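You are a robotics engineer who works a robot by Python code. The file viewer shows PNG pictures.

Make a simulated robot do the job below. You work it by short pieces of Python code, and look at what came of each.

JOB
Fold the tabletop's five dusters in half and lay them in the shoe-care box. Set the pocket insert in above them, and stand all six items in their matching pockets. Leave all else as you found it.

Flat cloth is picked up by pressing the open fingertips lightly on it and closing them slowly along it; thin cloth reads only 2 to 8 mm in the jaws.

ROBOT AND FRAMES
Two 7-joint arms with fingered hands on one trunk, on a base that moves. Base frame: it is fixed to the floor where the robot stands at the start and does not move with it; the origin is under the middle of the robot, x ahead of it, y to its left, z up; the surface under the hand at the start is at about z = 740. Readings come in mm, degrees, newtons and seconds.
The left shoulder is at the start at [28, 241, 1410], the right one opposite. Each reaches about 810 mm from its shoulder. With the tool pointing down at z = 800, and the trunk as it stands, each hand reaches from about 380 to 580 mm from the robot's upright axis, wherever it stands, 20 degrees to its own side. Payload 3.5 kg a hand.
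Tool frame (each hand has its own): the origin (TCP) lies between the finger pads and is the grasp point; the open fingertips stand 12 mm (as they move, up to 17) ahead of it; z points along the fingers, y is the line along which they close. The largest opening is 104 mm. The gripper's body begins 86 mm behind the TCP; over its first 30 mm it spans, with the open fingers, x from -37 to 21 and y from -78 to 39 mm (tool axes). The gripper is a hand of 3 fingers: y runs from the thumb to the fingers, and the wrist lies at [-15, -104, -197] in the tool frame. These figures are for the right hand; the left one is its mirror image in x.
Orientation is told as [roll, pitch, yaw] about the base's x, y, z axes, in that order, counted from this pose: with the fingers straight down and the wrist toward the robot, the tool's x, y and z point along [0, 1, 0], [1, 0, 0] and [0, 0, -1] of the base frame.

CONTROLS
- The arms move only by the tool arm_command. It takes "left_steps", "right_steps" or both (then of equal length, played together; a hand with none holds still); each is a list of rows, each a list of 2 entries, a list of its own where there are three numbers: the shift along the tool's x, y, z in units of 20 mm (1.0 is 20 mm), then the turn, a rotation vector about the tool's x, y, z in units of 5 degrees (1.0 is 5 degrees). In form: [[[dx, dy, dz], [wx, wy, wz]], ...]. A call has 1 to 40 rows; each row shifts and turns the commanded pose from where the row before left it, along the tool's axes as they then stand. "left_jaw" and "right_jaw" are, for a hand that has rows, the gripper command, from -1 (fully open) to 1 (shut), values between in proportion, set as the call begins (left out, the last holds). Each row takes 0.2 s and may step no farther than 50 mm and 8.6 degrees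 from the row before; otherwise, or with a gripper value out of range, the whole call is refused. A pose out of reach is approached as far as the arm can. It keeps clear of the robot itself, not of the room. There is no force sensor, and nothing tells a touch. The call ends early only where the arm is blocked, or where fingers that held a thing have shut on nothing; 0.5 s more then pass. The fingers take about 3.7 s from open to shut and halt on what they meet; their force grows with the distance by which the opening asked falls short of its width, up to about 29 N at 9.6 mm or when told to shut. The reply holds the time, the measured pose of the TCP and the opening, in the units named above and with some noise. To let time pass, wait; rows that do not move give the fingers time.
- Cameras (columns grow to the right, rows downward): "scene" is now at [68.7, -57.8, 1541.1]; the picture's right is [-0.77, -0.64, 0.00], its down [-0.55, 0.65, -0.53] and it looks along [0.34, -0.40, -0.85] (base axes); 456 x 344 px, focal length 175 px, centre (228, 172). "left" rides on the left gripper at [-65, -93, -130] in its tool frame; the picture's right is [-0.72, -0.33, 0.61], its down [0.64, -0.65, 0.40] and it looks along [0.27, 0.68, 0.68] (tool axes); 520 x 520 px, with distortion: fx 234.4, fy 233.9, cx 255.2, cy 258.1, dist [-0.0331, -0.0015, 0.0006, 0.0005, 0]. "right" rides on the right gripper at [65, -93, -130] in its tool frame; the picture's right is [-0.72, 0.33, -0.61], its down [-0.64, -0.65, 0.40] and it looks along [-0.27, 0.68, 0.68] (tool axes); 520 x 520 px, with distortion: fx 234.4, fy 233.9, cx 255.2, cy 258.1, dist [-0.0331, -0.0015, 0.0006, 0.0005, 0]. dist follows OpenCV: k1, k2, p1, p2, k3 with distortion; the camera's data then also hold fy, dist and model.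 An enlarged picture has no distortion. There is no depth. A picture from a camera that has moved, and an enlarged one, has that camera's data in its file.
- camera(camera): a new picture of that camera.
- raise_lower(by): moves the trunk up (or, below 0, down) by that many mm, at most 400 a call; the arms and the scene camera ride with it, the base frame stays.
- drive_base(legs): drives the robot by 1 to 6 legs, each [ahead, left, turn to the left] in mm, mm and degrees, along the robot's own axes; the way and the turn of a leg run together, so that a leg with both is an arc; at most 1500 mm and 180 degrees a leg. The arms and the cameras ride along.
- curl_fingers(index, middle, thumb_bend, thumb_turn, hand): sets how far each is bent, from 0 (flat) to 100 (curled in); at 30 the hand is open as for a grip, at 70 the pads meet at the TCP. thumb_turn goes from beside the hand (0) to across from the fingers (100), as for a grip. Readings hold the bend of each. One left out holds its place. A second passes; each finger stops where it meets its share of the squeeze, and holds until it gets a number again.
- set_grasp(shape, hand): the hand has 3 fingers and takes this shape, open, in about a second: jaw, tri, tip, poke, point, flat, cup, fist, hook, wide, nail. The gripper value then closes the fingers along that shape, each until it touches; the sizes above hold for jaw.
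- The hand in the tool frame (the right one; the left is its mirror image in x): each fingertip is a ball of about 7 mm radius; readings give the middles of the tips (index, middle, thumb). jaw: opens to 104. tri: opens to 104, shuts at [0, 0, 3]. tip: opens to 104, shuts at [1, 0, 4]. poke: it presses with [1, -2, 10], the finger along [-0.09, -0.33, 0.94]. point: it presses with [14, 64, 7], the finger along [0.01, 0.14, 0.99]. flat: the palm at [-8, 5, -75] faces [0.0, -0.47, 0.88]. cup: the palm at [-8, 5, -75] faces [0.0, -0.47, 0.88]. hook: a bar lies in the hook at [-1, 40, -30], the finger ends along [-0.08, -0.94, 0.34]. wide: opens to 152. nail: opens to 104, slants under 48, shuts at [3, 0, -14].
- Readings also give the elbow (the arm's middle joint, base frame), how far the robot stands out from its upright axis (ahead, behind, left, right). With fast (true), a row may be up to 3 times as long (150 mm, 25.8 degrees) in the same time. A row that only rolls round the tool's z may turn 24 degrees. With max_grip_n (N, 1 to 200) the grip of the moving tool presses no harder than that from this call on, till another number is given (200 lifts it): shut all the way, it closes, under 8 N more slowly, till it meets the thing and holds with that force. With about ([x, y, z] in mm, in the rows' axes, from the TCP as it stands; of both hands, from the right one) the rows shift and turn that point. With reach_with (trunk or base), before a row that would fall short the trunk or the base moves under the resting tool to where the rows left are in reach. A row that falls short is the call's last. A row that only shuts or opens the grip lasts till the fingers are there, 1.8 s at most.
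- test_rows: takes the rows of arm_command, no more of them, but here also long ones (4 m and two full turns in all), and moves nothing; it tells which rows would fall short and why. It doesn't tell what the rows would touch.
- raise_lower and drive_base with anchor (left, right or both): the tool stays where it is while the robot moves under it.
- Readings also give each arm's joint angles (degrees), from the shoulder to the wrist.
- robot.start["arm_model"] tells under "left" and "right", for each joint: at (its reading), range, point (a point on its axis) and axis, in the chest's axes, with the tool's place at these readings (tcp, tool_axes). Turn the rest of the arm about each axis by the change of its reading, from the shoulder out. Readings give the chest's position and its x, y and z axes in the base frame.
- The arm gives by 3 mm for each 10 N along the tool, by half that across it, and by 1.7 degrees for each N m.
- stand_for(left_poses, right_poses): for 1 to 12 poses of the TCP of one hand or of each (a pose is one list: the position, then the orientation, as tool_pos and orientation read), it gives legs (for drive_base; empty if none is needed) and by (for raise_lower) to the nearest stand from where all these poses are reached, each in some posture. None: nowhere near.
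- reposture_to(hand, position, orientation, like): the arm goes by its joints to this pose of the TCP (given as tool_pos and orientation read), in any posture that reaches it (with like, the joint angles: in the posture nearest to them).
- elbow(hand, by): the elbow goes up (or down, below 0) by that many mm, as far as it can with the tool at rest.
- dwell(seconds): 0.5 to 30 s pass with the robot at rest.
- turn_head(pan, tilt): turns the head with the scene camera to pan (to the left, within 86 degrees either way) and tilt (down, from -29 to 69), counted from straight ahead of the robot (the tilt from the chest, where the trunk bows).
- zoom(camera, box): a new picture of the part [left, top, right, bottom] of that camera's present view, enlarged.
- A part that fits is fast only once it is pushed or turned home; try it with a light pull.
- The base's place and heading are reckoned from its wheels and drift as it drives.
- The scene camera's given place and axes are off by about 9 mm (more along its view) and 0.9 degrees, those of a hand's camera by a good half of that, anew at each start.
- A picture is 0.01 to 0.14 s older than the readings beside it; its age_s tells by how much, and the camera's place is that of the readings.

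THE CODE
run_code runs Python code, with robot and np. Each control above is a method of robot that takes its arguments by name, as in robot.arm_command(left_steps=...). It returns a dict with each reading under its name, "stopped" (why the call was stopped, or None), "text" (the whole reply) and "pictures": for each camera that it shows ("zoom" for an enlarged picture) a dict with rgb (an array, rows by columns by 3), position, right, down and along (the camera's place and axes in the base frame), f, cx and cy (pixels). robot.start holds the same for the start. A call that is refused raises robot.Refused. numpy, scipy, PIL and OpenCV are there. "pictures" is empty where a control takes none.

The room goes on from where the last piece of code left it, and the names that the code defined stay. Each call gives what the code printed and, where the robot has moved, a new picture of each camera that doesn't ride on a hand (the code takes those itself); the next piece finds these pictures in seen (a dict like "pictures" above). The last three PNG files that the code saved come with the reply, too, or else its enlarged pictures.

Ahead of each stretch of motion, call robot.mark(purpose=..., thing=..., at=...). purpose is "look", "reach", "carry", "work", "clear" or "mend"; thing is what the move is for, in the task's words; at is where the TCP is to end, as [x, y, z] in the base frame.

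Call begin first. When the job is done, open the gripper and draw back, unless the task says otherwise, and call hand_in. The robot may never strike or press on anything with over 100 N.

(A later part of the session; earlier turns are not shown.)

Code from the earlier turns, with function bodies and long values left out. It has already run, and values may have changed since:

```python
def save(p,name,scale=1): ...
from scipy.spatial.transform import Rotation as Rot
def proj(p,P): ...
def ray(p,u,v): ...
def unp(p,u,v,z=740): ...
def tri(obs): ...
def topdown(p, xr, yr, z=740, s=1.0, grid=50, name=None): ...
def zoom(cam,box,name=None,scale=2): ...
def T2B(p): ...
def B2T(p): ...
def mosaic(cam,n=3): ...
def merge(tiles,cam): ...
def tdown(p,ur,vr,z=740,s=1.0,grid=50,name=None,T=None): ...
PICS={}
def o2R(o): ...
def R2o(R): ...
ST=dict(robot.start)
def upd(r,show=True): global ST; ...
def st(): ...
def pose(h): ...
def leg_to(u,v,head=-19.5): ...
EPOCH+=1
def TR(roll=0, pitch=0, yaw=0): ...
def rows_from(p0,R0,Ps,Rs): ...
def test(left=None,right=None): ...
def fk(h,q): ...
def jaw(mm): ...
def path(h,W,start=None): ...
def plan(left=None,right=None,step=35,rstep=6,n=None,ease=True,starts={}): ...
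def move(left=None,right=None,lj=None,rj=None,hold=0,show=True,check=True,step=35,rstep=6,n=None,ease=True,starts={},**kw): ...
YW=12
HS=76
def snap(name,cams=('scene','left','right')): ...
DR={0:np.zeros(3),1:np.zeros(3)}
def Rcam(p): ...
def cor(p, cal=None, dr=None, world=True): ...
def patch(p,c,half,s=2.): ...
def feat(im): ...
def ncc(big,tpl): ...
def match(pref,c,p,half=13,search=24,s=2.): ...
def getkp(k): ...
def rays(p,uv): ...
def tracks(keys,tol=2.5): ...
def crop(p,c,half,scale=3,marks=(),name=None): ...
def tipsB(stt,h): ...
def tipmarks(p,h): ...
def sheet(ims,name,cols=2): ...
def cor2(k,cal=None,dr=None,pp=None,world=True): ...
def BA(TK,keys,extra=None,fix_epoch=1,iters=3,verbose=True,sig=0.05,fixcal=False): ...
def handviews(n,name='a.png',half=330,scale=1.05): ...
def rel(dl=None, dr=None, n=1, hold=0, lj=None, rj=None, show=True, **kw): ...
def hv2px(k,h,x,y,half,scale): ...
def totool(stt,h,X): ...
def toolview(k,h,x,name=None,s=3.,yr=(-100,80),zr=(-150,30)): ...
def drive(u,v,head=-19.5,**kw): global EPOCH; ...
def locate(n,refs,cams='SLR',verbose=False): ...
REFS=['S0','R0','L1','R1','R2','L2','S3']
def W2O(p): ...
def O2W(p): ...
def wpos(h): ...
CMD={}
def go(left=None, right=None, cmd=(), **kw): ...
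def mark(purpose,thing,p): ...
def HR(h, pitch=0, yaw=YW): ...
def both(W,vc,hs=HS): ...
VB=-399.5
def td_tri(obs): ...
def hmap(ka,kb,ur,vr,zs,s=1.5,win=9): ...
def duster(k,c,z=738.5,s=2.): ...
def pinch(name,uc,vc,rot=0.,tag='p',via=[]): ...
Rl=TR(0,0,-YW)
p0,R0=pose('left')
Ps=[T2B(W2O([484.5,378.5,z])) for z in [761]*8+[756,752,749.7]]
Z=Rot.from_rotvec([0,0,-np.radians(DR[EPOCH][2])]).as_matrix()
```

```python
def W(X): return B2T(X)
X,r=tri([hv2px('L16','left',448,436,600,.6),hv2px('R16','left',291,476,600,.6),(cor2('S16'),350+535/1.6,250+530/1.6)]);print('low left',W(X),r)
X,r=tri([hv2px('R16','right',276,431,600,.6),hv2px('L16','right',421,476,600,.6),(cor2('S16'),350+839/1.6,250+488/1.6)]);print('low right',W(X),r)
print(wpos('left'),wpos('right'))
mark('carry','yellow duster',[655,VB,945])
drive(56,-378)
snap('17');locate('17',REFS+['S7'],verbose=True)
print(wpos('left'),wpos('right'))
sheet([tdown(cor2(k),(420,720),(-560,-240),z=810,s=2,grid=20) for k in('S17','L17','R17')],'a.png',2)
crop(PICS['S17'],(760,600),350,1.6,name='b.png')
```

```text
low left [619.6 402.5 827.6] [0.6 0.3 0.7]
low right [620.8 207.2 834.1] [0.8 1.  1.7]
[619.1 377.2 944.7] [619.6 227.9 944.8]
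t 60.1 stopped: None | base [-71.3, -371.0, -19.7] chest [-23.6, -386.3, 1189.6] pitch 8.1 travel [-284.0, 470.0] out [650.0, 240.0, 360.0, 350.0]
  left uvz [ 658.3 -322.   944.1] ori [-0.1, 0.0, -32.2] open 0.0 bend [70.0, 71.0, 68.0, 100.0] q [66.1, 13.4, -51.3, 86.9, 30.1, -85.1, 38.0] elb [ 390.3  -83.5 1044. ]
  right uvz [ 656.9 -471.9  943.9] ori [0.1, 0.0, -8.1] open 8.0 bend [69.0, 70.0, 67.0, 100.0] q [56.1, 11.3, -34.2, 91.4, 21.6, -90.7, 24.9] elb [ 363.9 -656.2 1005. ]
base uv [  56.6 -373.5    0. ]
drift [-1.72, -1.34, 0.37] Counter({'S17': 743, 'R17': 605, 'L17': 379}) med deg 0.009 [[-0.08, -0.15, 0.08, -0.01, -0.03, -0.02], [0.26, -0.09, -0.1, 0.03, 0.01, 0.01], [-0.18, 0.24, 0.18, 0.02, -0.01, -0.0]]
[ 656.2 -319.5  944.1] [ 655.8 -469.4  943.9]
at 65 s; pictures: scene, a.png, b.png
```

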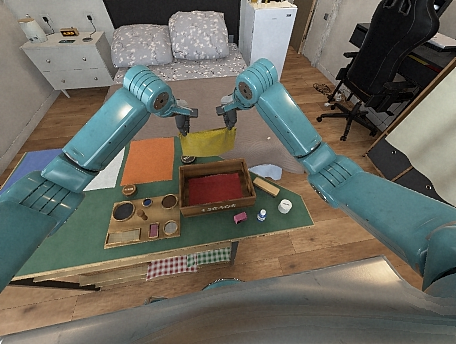

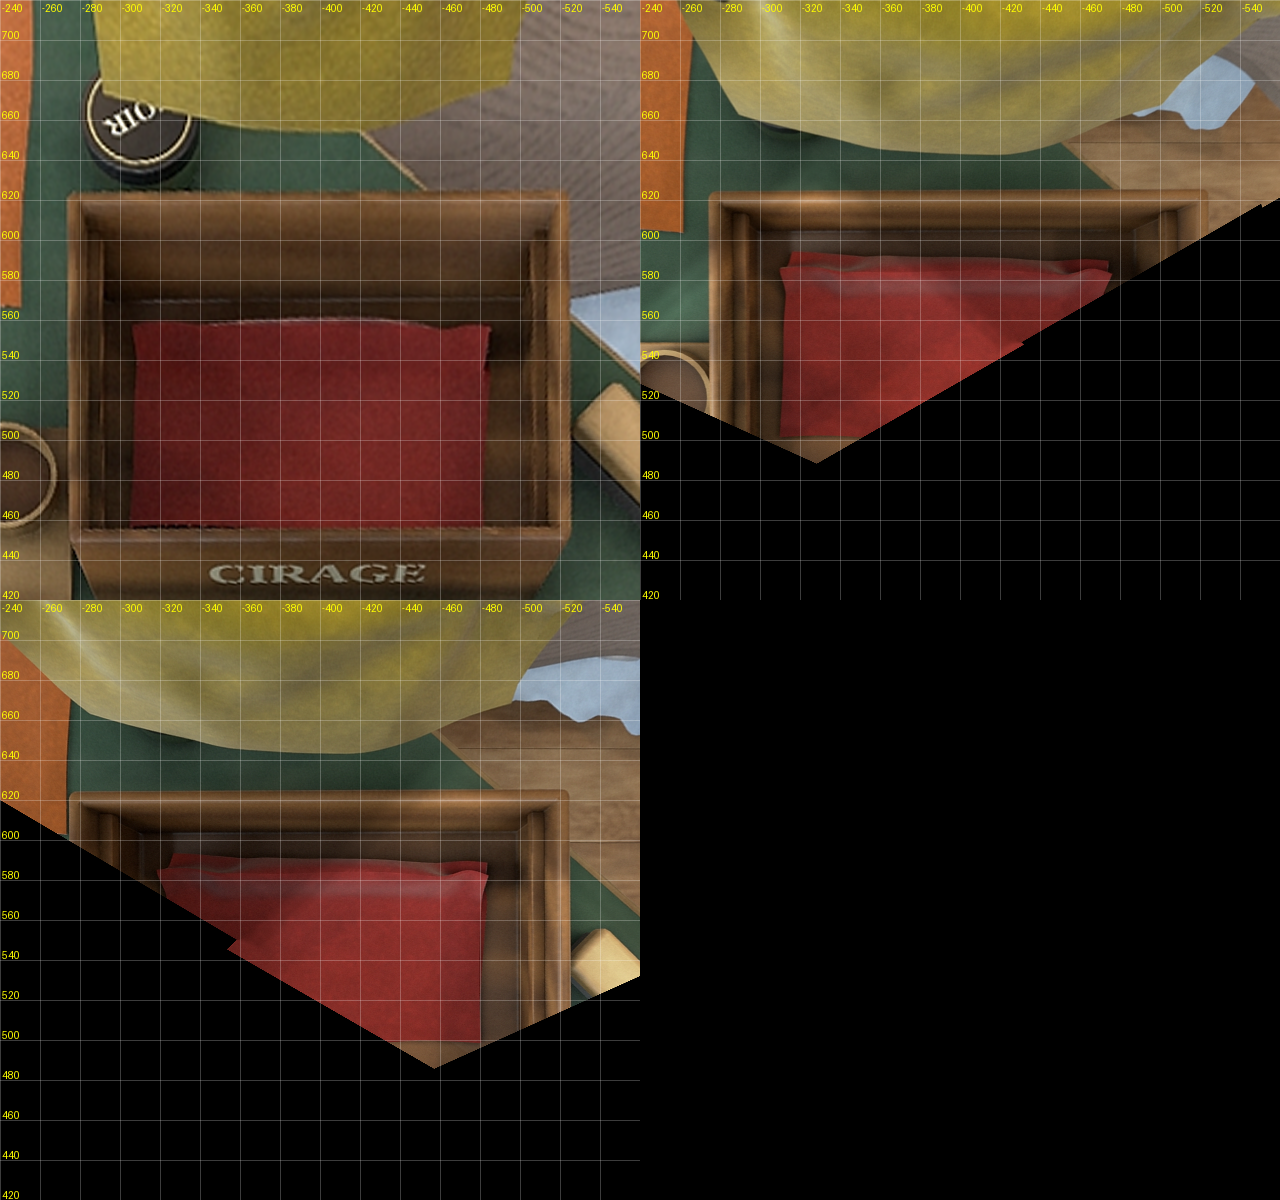

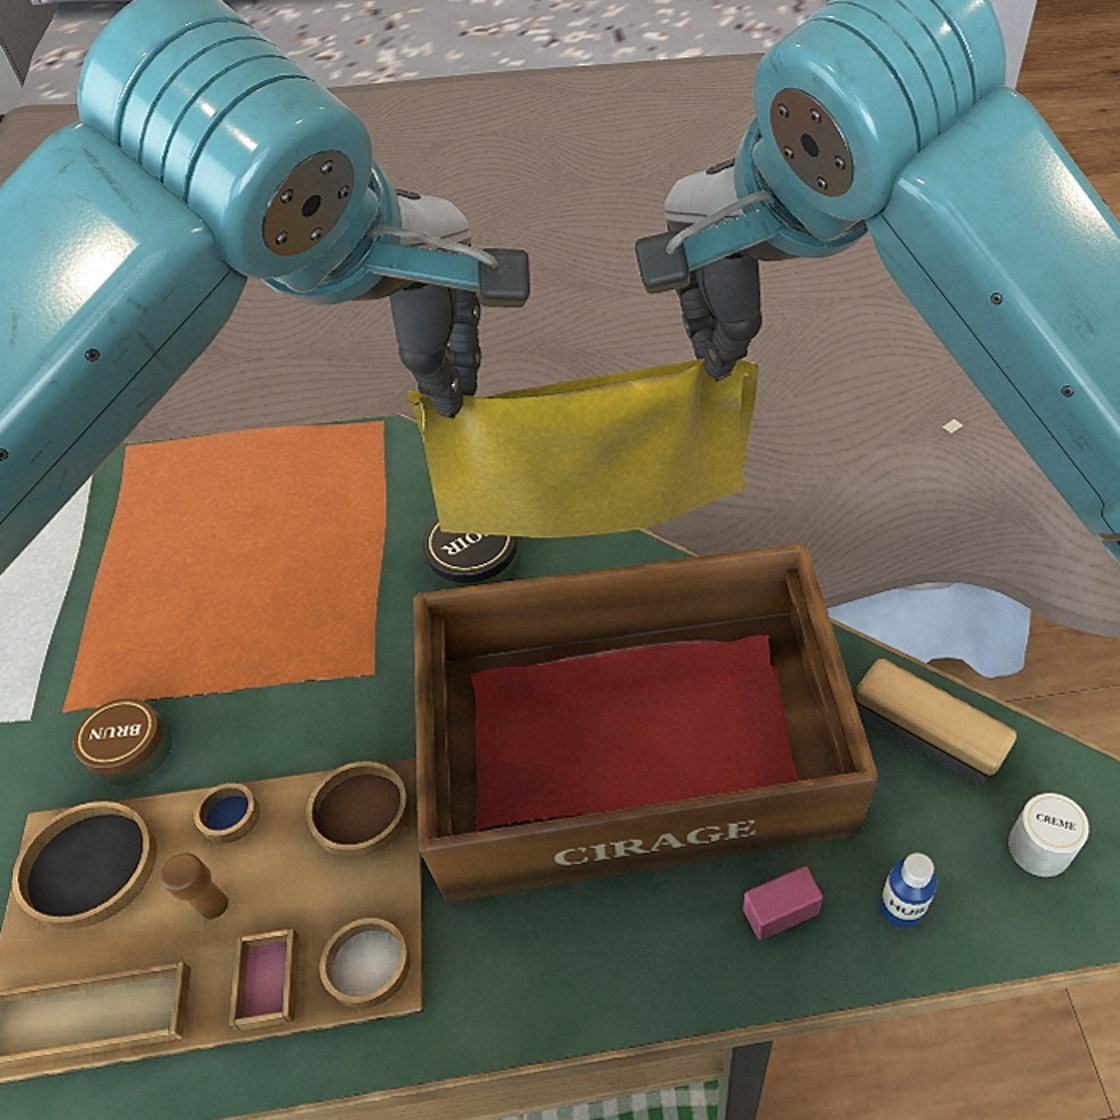

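```python
mark('carry','yellow duster',[512,VB,782])
go(**both([(652,897,0),(598,872,0),(545,828,-3),(522,800,-5),(512,782,-5)],VB-1,hs=76),step=22)
snap('18',('left','right'));handviews('18',half=600,scale=0.6)
```

```text
t 68.0 stopped: None | base [-71.4, -371.3, -19.7] chest [-23.7, -386.3, 1189.7] pitch 8.1 travel [-284.0, 470.0] out [510.0, 240.0, 390.0, 400.0]
  left uvz [ 513.7 -326.7  781.9] ori [-0.9, 4.8, -31.9] open 0.0 bend [70.0, 71.0, 68.0, 100.0] q [41.0, 20.9, -61.0, 105.4, 14.7, -81.3, 51.8] elb [296.9 -47.6 951. ]
  right uvz [ 512.9 -477.3  781.8] ori [1.2, 4.9, -7.7] open 8.0 bend [69.0, 71.0, 67.0, 100.0] q [25.6, 20.2, -39.6, 110.5, 11.5, -81.9, 33.1] elb [ 234.1 -700.   918. ]
   err left [-0.3 -0.6 -0.1]
   err right [-0.1  0.8 -0.2]
at 70 s; pictures: scene, a.png
```

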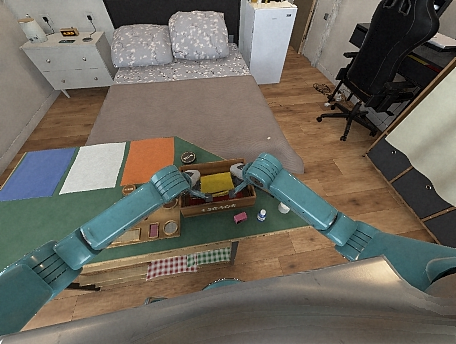

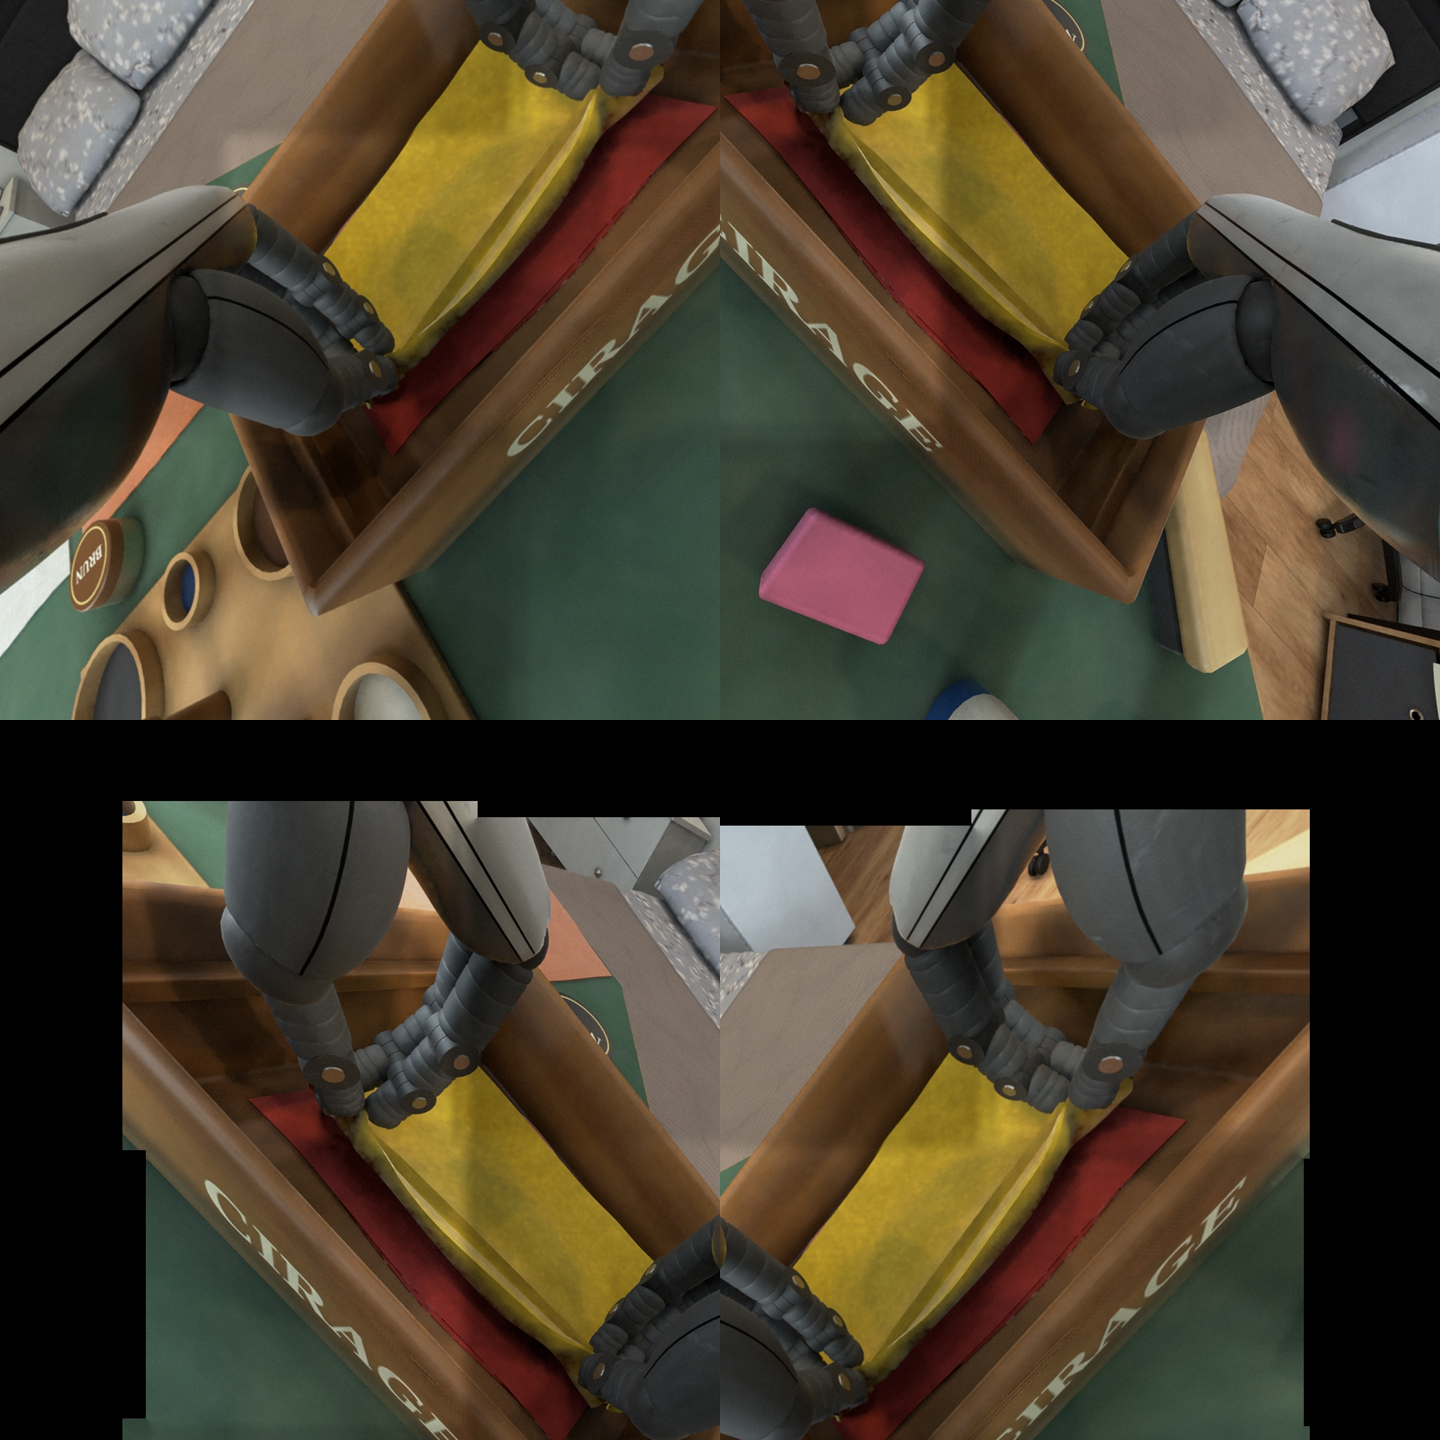

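```python
mark('clear','yellow duster',[560,VB,885])
r=rel([0,0,0],[0,0,0],hold=1,lj=jaw(26),rj=jaw(26))
snap('19',('left','right'));handviews('19',half=600,scale=0.6)
```

```text
t 71.7 stopped: None | base [-71.4, -371.3, -19.7] chest [-23.7, -386.3, 1189.7] pitch 8.1 travel [-284.0, 470.0] out [520.0, 240.0, 390.0, 400.0]
  left uvz [ 514.2 -326.   781.9] ori [-0.9, 4.9, -31.9] open 26.8 bend [60.0, 60.0, 60.0, 100.0] q [41.1, 21.0, -61.0, 105.3, 14.9, -81.2, 51.7] elb [296.9 -47.6 951. ]
  right uvz [ 513.3 -478.3  782.2] ori [1.1, 4.9, -7.8] open 26.0 bend [60.0, 60.0, 61.0, 100.0] q [25.7, 20.3, -39.6, 110.5, 11.5, -82.0, 33.0] elb [ 234.1 -700.   918. ]
  tips [[-6.5, 20.3, 3.5], [10.8, 20.1, 4.0], [-0.3, -20.7, 3.0]] [[6.2, 20.3, 4.5], [-10.8, 21.3, 3.8], [0.2, -21.3, 3.1]]
at 72 s; pictures: scene, a.png
```

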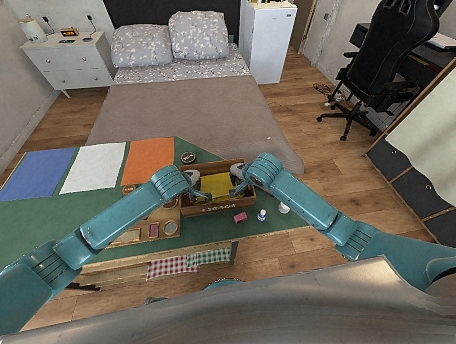

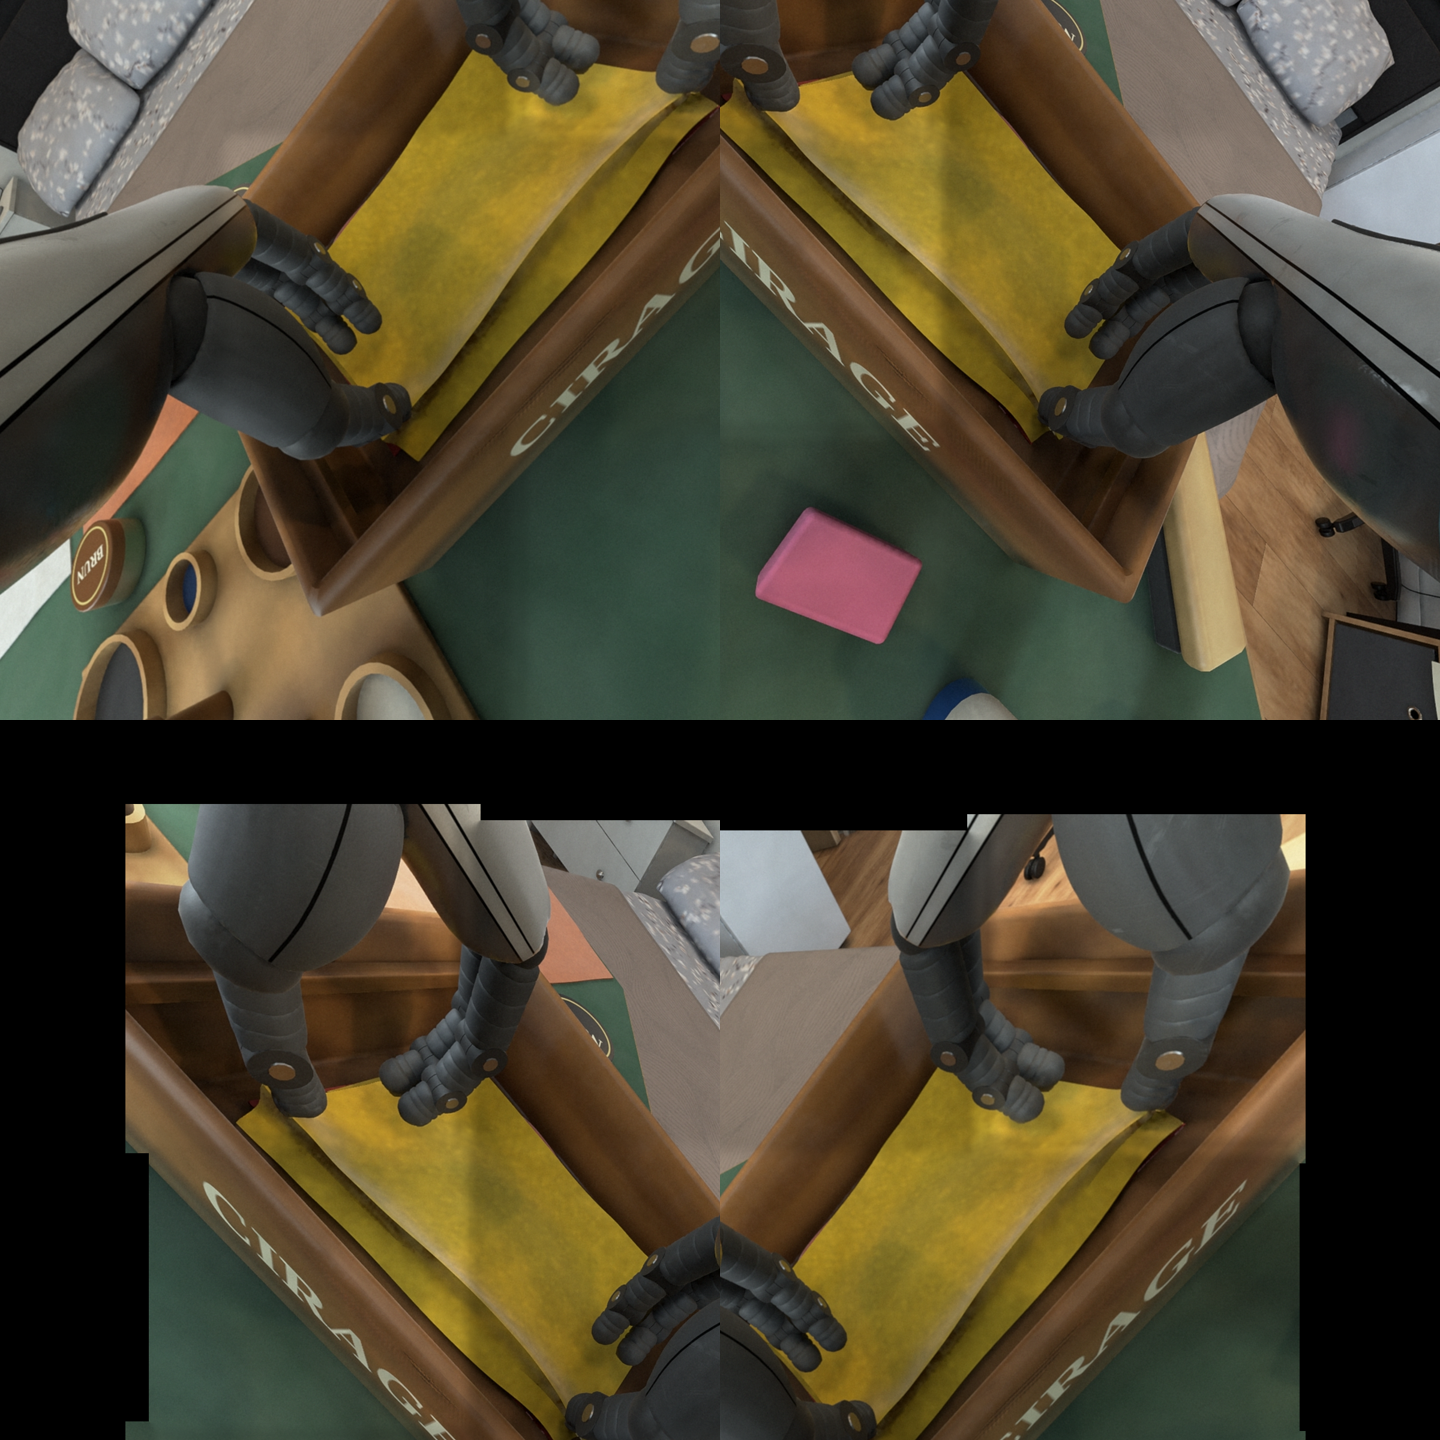

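```python
go(**both([(520,830,-3),(560,870,0),(620,880,0)],VB-1,hs=76),step=30)
snap('20');locate('20',REFS+['S7'])
for a,b in(((685,786),(426,790)),((822,763),(572,766)),((525,824),(296,826)),((497,808),(278,803))):
    X,r=tri([(cor2('S3'),a[0]/.8,a[1]/.8),(cor2('S7'),b[0]/.8,b[1]/.8)]);print(W(X),r)
sheet([tdown(cor2(k),(420,660),(-550,-250),z=z,s=2.2,grid=20) for k,z in(('L20',757),('R20',757),('S20',757),('S20',810))],'a.png',2)
Hm,Cm=hmap('L20','R20',(520,620),(-500,-300),np.arange(738,800,1.))
for i in range(0,Hm.shape[0],12): print(int(620-i/1.5),Hm[i,45:-30:40],np.round(Cm[i,45:-30:40],1))
for du in(0,20,40):
    print(du,test(left=[([745-du,-373+76,749],HR('left'))],right=[([745-du,-373-76,749],HR('right'))])['text'][:300])
```

```text
t 73.9 stopped: None | base [-71.4, -371.3, -19.7] chest [-23.7, -386.3, 1189.7] pitch 8.1 travel [-284.0, 470.0] out [630.0, 240.0, 370.0, 370.0]
  left uvz [ 622.  -327.2  880.5] ori [-0.3, 0.0, -31.9] open 26.8 bend [60.0, 60.0, 60.0, 100.0] q [56.5, 15.4, -53.9, 93.3, 23.4, -82.1, 42.4] elb [ 360.4  -74.  1002. ]
  right uvz [ 621.1 -478.6  880.1] ori [-0.2, -0.1, -7.8] open 26.0 bend [61.0, 60.0, 61.0, 100.0] q [44.9, 14.8, -35.6, 98.6, 17.7, -86.0, 26.7] elb [ 321.5 -674.3  964. ]
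   err left [-0.  -0.5  0.5]
   err right [0.  0.1 0.1]
drift [-1.45, -1.35, 0.36] Counter({'S20': 786, 'R20': 584, 'L20': 372}) med deg 0.008 
[359.   35.  193.6] [0.7 0.7]
[ 353.4 -243.1  191. ] [1. 1.]
[377.7 388.1 -12.7] [0.2 0.2]
[431.  455.5 -37.8] [6.3 6.3]
620 [765. 767. 767. 766. 765. 764.] [1.  1.  1.  0.9 0.9 0.9]
612 [799. 779. 738. 739. 740. 738.] [0.8 0.9 0.9 0.9 0.9 0.8]
604 [745. 744. 744. 745. 749. 747.] [0.9 0.9 0.9 0.9 0.8 0.9]
596 [751. 753. 752. 753. 757. 761.] [0.9 0.9 0.9 0.8 0.9 0.9]
588 [758. 753. 750. 751. 753. 761.] [0.8 0.7 0.8 0.8 0.8 0.7]
580 [752. 748. 746. 748. 751. 753.] [0.7 0.7 0.8 0.8 0.7 0.8]
572 [746. 746. 745. 747. 748. 751.] [0.8 0.8 0.8 0.8 0.8 0.8]
564 [746. 744. 745. 745. 746. 749.] [0.8 0.8 0.8 0.8 0.8 0.8]
556 [745. 745. 746. 745. 745. 747.] [0.7 0.8 0.8 0.9 0.8 0.9]
548 [745. 745. 745. 745. 746. 746.] [0.6 0.8 0.8 0.9 0.8 0.8]
540 [741. 745. 745. 746. 746. 746.] [0.4 0.8 0.8 0.8 0.8 0.6]
532 [770. 744. 745. 748. 747. 746.] [0.  0.5 0.8 0.7 0.7 0.2]
524 [739. 746. 746. 746. 747. 778.] [0.  0.3 0.8 0.7 0.5 0.1]
0 left hand would fall short: row 1 (row 1: the arm is stretched; short by 4.0 mm and 0.0 degrees; the last pose is in reach with the trunk moved by -100.0 mm; with reach_with the robot looks for a place from which the rows are in reach)
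right hand would fall short: row 1 (row 1: the arm is stretched;
20 every row is in reach
left fingertips at the last pose, as now bent (base frame): [[599.0, -536.0, 745.0], [608.0, -522.0, 745.0], [567.0, -510.0, 746.0]]
right fingertips at the last pose, as now bent (base frame): [[553.0, -662.0, 745.0], [552.0, -679.0, 745.0], [512.0, -663.0, 746.0]]
40 every row is in reach
left fingertips at the last pose, as now bent (base frame): [[580.0, -530.0, 745.0], [589.0, -515.0, 745.0], [548.0, -503.0, 746.0]]
right fingertips at the last pose, as now bent (base frame): [[535.0, -655.0, 745.0], [533.0, -672.0, 745.0], [493.0, -656.0, 746.0]]
at 74 s; pictures: scene, a.png
```

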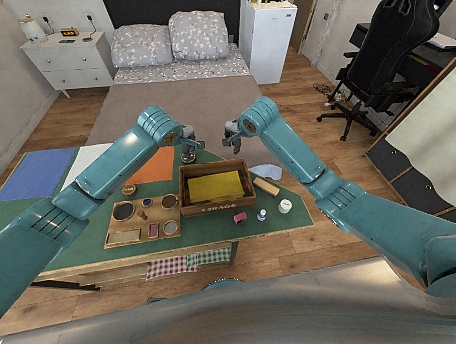

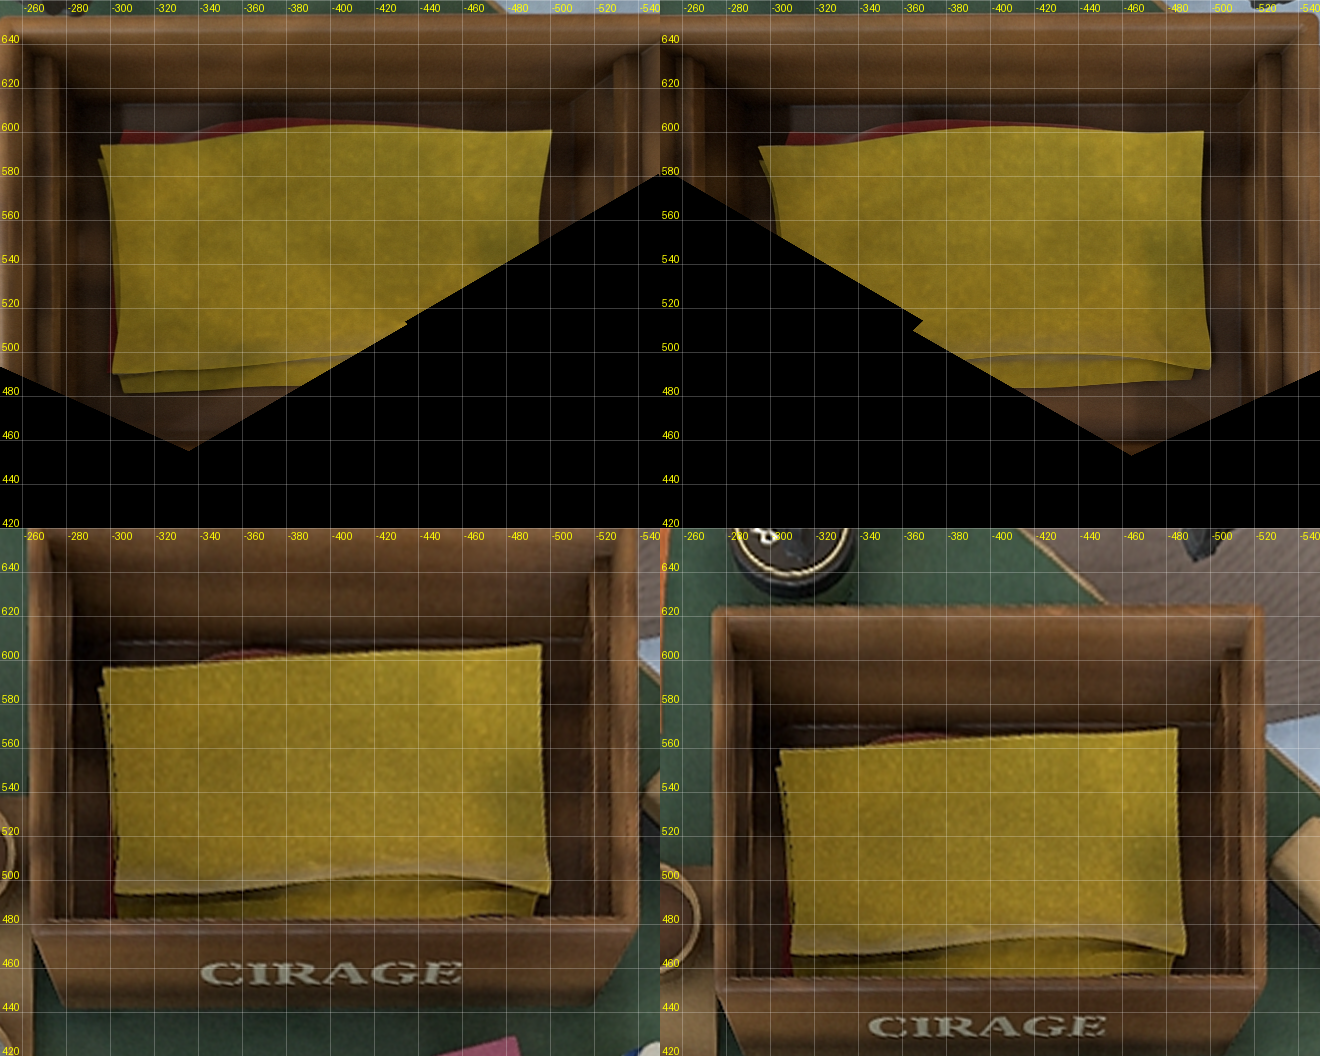

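```python
mark('reach','blue duster',[745.5,303,752])
drive(60,298)
r=upd(robot.raise_lower(by=-90))
snap('21');locate('21',REFS+['S11'],verbose=True)
print(wpos('left'),wpos('right'))
sheet([tdown(cor2(k),(600,890),(190,430),z=738.5,s=2,grid=20) for k in('S21','L21','R21')],'b.png',3)
```

```text
t 77.9 stopped: None | base [148.3, 260.5, -18.7] chest [197.1, 244.5, 1189.8] pitch 8.1 travel [-284.0, 470.0] out [630.0, 240.0, 370.0, 370.0]
  left uvz [618.3 352.4 880.1] ori [-0.3, 0.0, -30.7] open 26.8 bend [60.0, 60.0, 60.0, 100.0] q [56.4, 15.5, -53.9, 93.4, 23.4, -82.1, 42.5] elb [ 351.   599.6 1002. ]
  right uvz [620.5 200.4 879.9] ori [-0.2, -0.1, -6.7] open 26.0 bend [61.0, 60.0, 61.0, 100.0] q [44.9, 14.8, -35.6, 98.6, 17.7, -86.0, 26.7] elb [325.2  -1.5 964. ]
base uv [ 52.8 295.1   0. ]
t 79.5 stopped: None | base [148.3, 260.9, -18.7] chest [226.3, 234.9, 1100.0] pitch 13.1 travel [-194.0, 560.0] out [630.0, 240.0, 320.0, 340.0]
  left uvz [618.1 352.7 791.2] ori [-0.5, 0.0, -30.7] open 26.8 bend [60.0, 60.0, 60.0, 100.0] q [48.1, 7.6, -38.9, 101.5, 10.9, -90.7, 30.6] elb [340.6 563.  861. ]
  right uvz [619.7 200.6 791.5] ori [-0.1, -0.1, -6.7] open 26.0 bend [61.0, 60.0, 61.0, 100.0] q [42.3, 10.3, -28.9, 106.9, 11.3, -91.7, 21.4] elb [327.3  19.4 846. ]
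drift [-8.34, 7.43, 0.33] Counter({'S21': 826, 'L21': 481, 'R21': 445}) med deg 0.007 [[0.02, -0.08, -0.41, -0.01, -0.02, -0.01], [0.16, 0.36, 0.17, -0.03, -0.04, 0.01], [-0.18, -0.29, 0.06, 0.01, -0.07, -0.0]]
[609.4 363.4 791.2] [611.9 211.3 791.5]
at 80 s; pictures: scene, b.png
```

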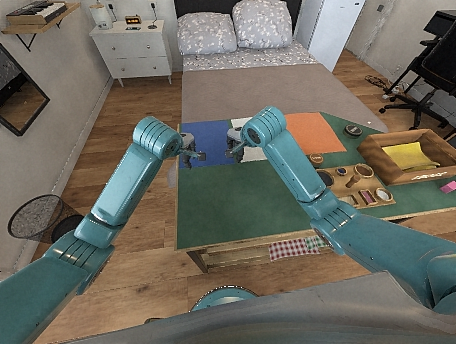

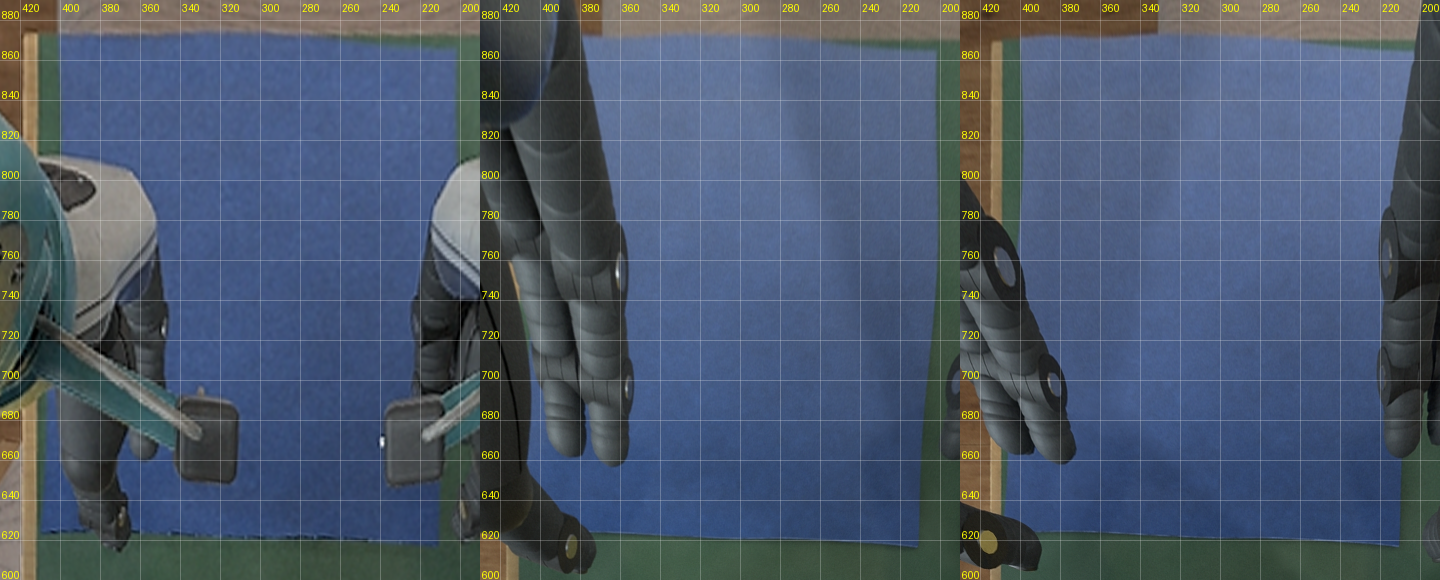

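```python
def pinch(name,uc,vc,rot=0.,tag='p',via=[],zp=749.6):
    a=np.radians(rot);d=np.array([-np.sin(a),np.cos(a),0])*HS;c=np.array([uc,vc,0])
    Rl,Rr=TR(0,0,-YW+rot),TR(0,0,YW+rot)
    mark('reach',name,[uc,vc,752])
    go(left=[(np.array(v)+[0,HS,0],Rl) for v in via]+[(c+d+[0,0,z],Rl) for z in(775,759,zp)],right=[(np.array(v)-[0,HS,0],Rr) for v in via]+[(c-d+[0,0,z],Rr) for z in(775,759,zp)],lj=jaw(51),rj=jaw(51),step=24)
    ok=all(1.2<ST[h+'_tool_pos'][2]-zp<5 for h in('left','right')) and all(46<ST[h+'_opening']<55 for h in('left','right'))
    if not ok: print('contact not as expected');return False
    mark('work',name+' (pinch the middle line)',[uc,vc,751])
    rel([0,0,0],[0,0,0],hold=0,lj=jaw(34),rj=jaw(34))
    look(tag,uc,vc);return True
def look(tag,uc,vc):
    snap(tag);handviews(tag,half=360,scale=0.7)
    sheet([tdown(cor2(k+tag),(uc-145,uc+145),(vc-120,vc+120),z=738.5,s=1.6,grid=20) for k in 'SLR'],'b.png',3)
pinch('blue duster',745.5,303,-1.6,'22')
```

```text
t 81.8 stopped: None | base [148.3, 260.9, -18.7] chest [225.8, 235.1, 1100.4] pitch 13.1 travel [-194.0, 560.0] out [770.0, 240.0, 310.0, 320.0]
  left uvz [756.8 367.8 752.4] ori [0.5, -0.1, -33.4] open 50.0 bend [50.0, 51.0, 51.0, 100.0] q [67.9, 1.8, -42.2, 52.6, 23.0, -61.6, 18.3] elb [409.8 532.3 939. ]
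  right uvz [752.4 215.9 752.4] ori [0.0, 0.0, -9.5] open 51.2 bend [51.0, 51.0, 50.0, 100.0] q [63.5, 4.8, -37.6, 60.4, 18.0, -66.3, 22.4] elb [406.4  53.7 921. ]
   err left [0.4 0.4 2.8]
   err right [1.1 0.4 2.8]
t 83.3 stopped: None | base [148.5, 260.8, -18.7] chest [226.6, 234.8, 1100.0] pitch 13.1 travel [-194.0, 560.0] out [760.0, 240.0, 310.0, 320.0]
  left uvz [757.4 367.3 750.2] ori [0.5, -0.1, -33.5] open 24.8 bend [70.0, 65.0, 85.0, 100.0] q [67.8, 1.7, -42.2, 52.5, 22.9, -61.3, 18.3] elb [409.8 532.3 938. ]
  right uvz [752.7 216.5 750.4] ori [0.0, -0.1, -9.4] open 17.2 bend [70.0, 66.0, 64.0, 100.0] q [63.3, 4.8, -37.7, 60.5, 17.9, -66.1, 22.5] elb [406.4  53.7 919. ]
  tips [[-5.7, 11.4, 1.3], [11.2, 16.4, 1.6], [-1.6, -4.4, -2.4]] [[5.9, 9.6, 2.0], [-10.5, 14.3, 1.2], [0.9, -6.1, -1.6]]
at 84 s; pictures: scene, a.png, b.png
```

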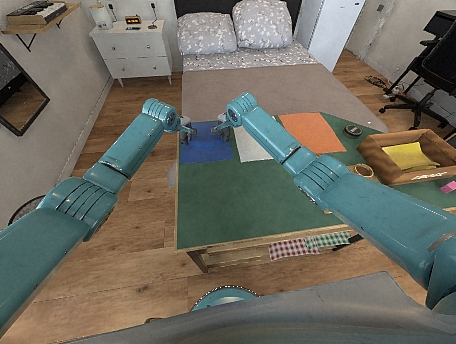

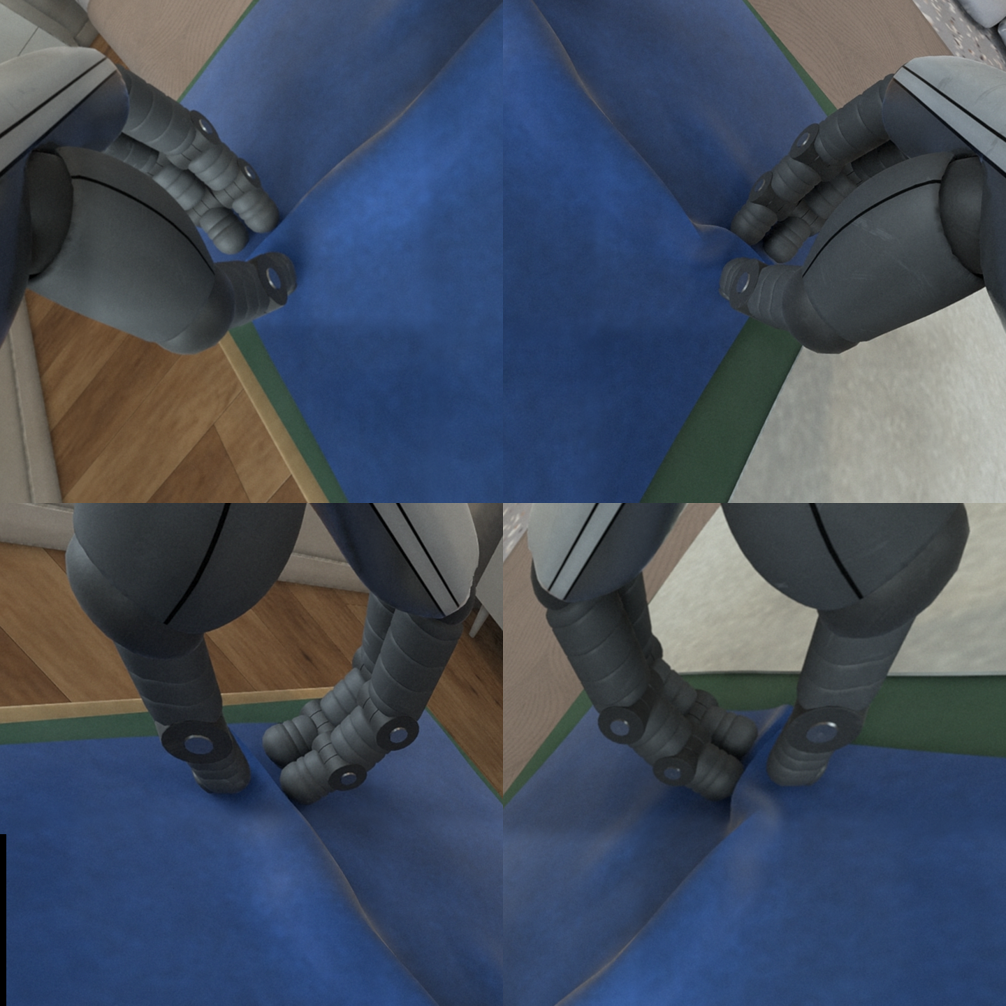

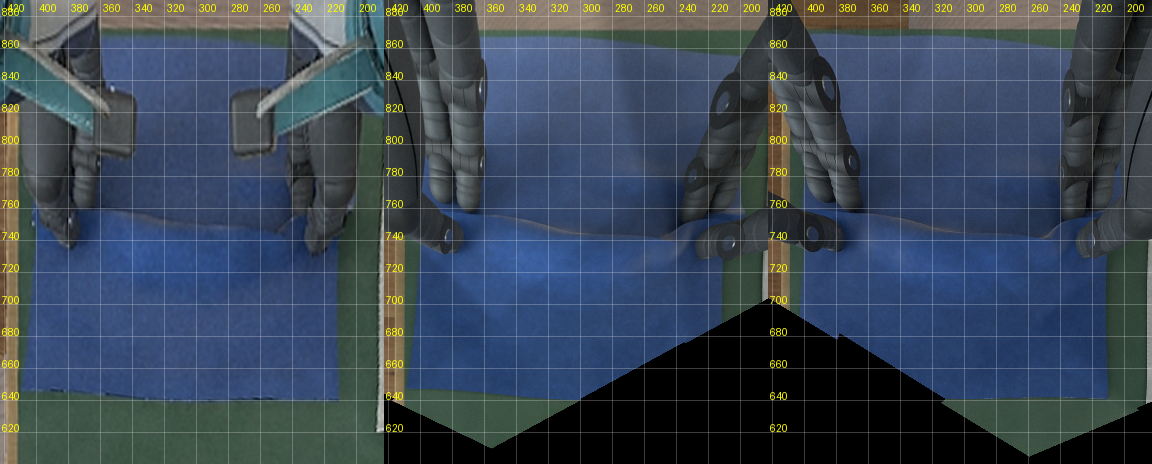

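```python
r=rel([0,0,-0.7],[0,0,-0.7],hold=1,lj=1,rj=1)
for h in CMD: CMD[h]=(CMD[h][0]+[0,0,-0.7],CMD[h][1])
look('23',745.5,303)
```

```text
t 84.8 stopped: None | base [148.4, 260.9, -18.7] chest [226.2, 234.9, 1100.1] pitch 13.1 travel [-194.0, 560.0] out [760.0, 240.0, 310.0, 320.0]
  left uvz [756.5 367.2 750.4] ori [0.4, -0.1, -33.5] open 6.0 bend [71.0, 71.0, 68.0, 100.0] q [67.7, 1.8, -42.2, 52.6, 23.0, -61.4, 18.4] elb [408.9 532.  938. ]
  right uvz [752.2 216.6 751.2] ori [0.0, -0.2, -9.4] open 4.8 bend [71.0, 70.0, 67.0, 100.0] q [63.3, 4.9, -37.7, 60.7, 17.9, -66.2, 22.5] elb [405.4  53.4 919. ]
  tips [[-9.9, 5.0, 2.0], [10.8, 3.8, 0.8], [-0.7, -4.3, -0.5]] [[4.6, 5.3, 2.7], [-11.0, 6.5, 1.8], [-0.4, -9.6, 1.1]]
at 85 s; pictures: scene, a.png, b.png
```

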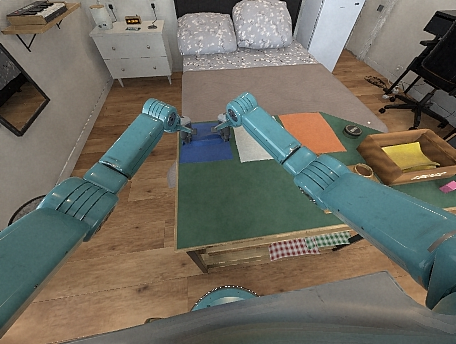

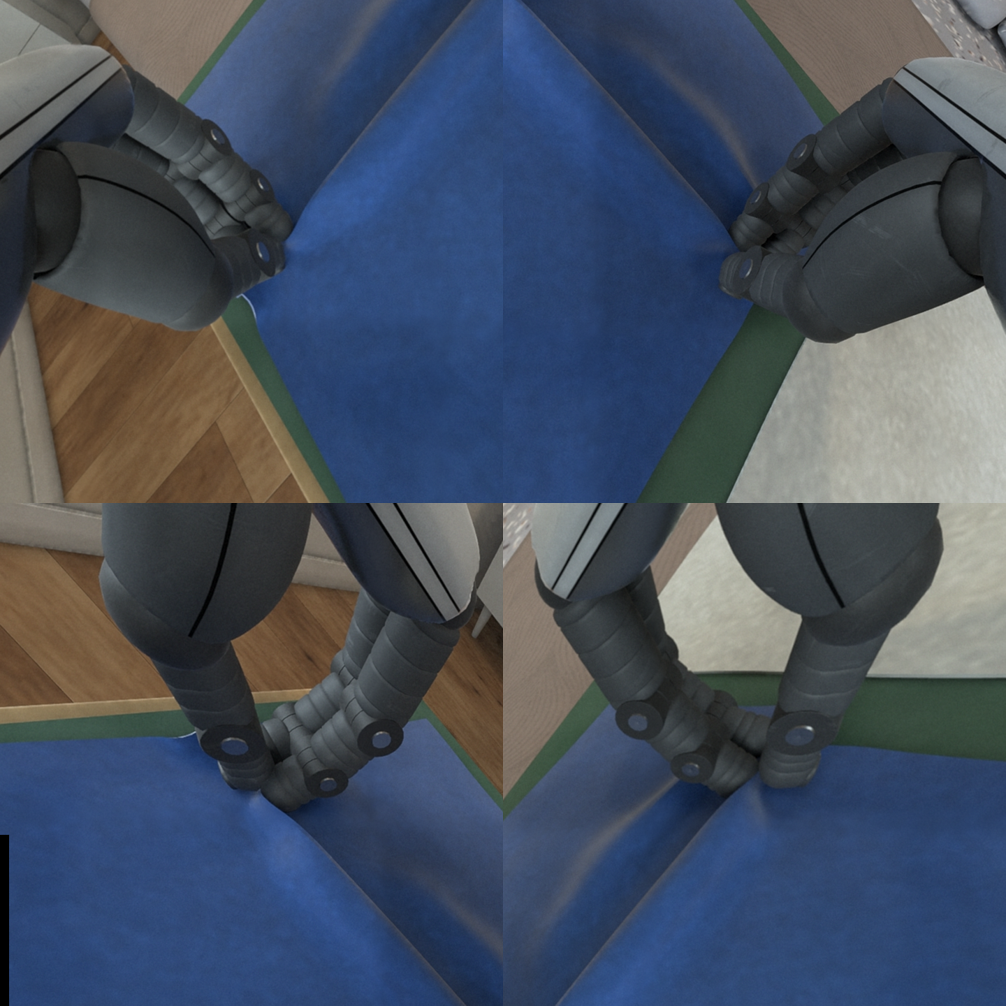

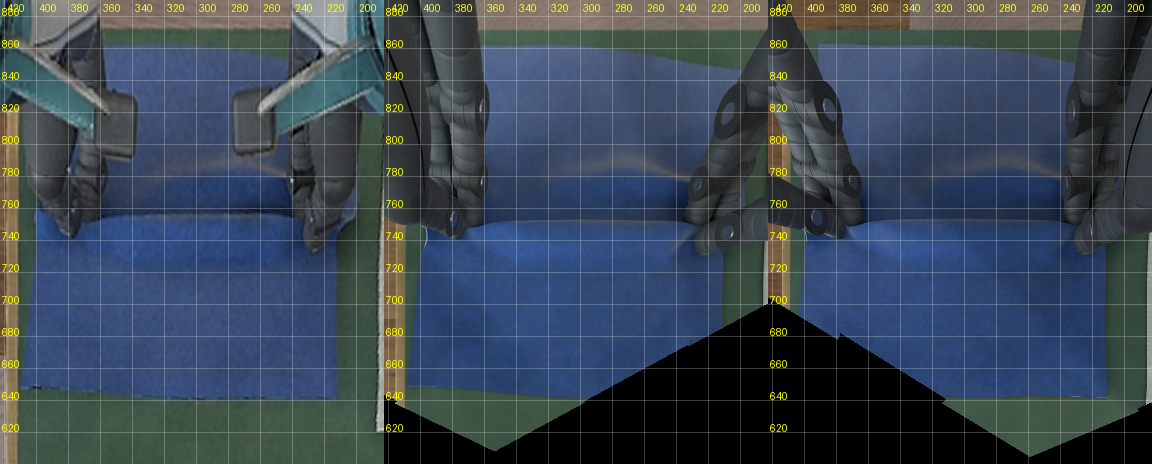

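```python
mark('work','blue duster (fold in half)',[590,303,942])
go(**both([(745,800,0),(720,880,3),(660,930,8),(590,942,10)],303,hs=76),cmd=('left','right'),step=26)
snap('24');handviews('24',half=600,scale=0.6)
crop(PICS['S24'],(720,560),350,1.6,name='b.png')
```

```text
t 88.6 stopped: None | base [148.4, 260.9, -18.7] chest [227.2, 234.6, 1099.1] pitch 13.2 travel [-194.0, 560.0] out [590.0, 240.0, 370.0, 380.0]
  left uvz [598.7 367.8 940.9] ori [2.2, -9.7, -31.8] open 0.0 bend [71.0, 71.0, 72.0, 100.0] q [66.3, 15.4, -43.5, 119.2, 22.5, -106.3, 41.4] elb [398.7 602.7 933. ]
  right uvz [598.1 217.1 940. ] ori [-2.1, -9.8, -7.5] open 1.2 bend [71.0, 71.0, 67.0, 100.0] q [62.9, 16.6, -39.2, 122.2, 20.8, -108.5, 39.1] elb [399.6  -8.1 921. ]
   err left [-0.1 -0.5 -1.1]
   err right [ 0.2  0.7 -2. ]
at 89 s; pictures: scene, a.png, b.png
```

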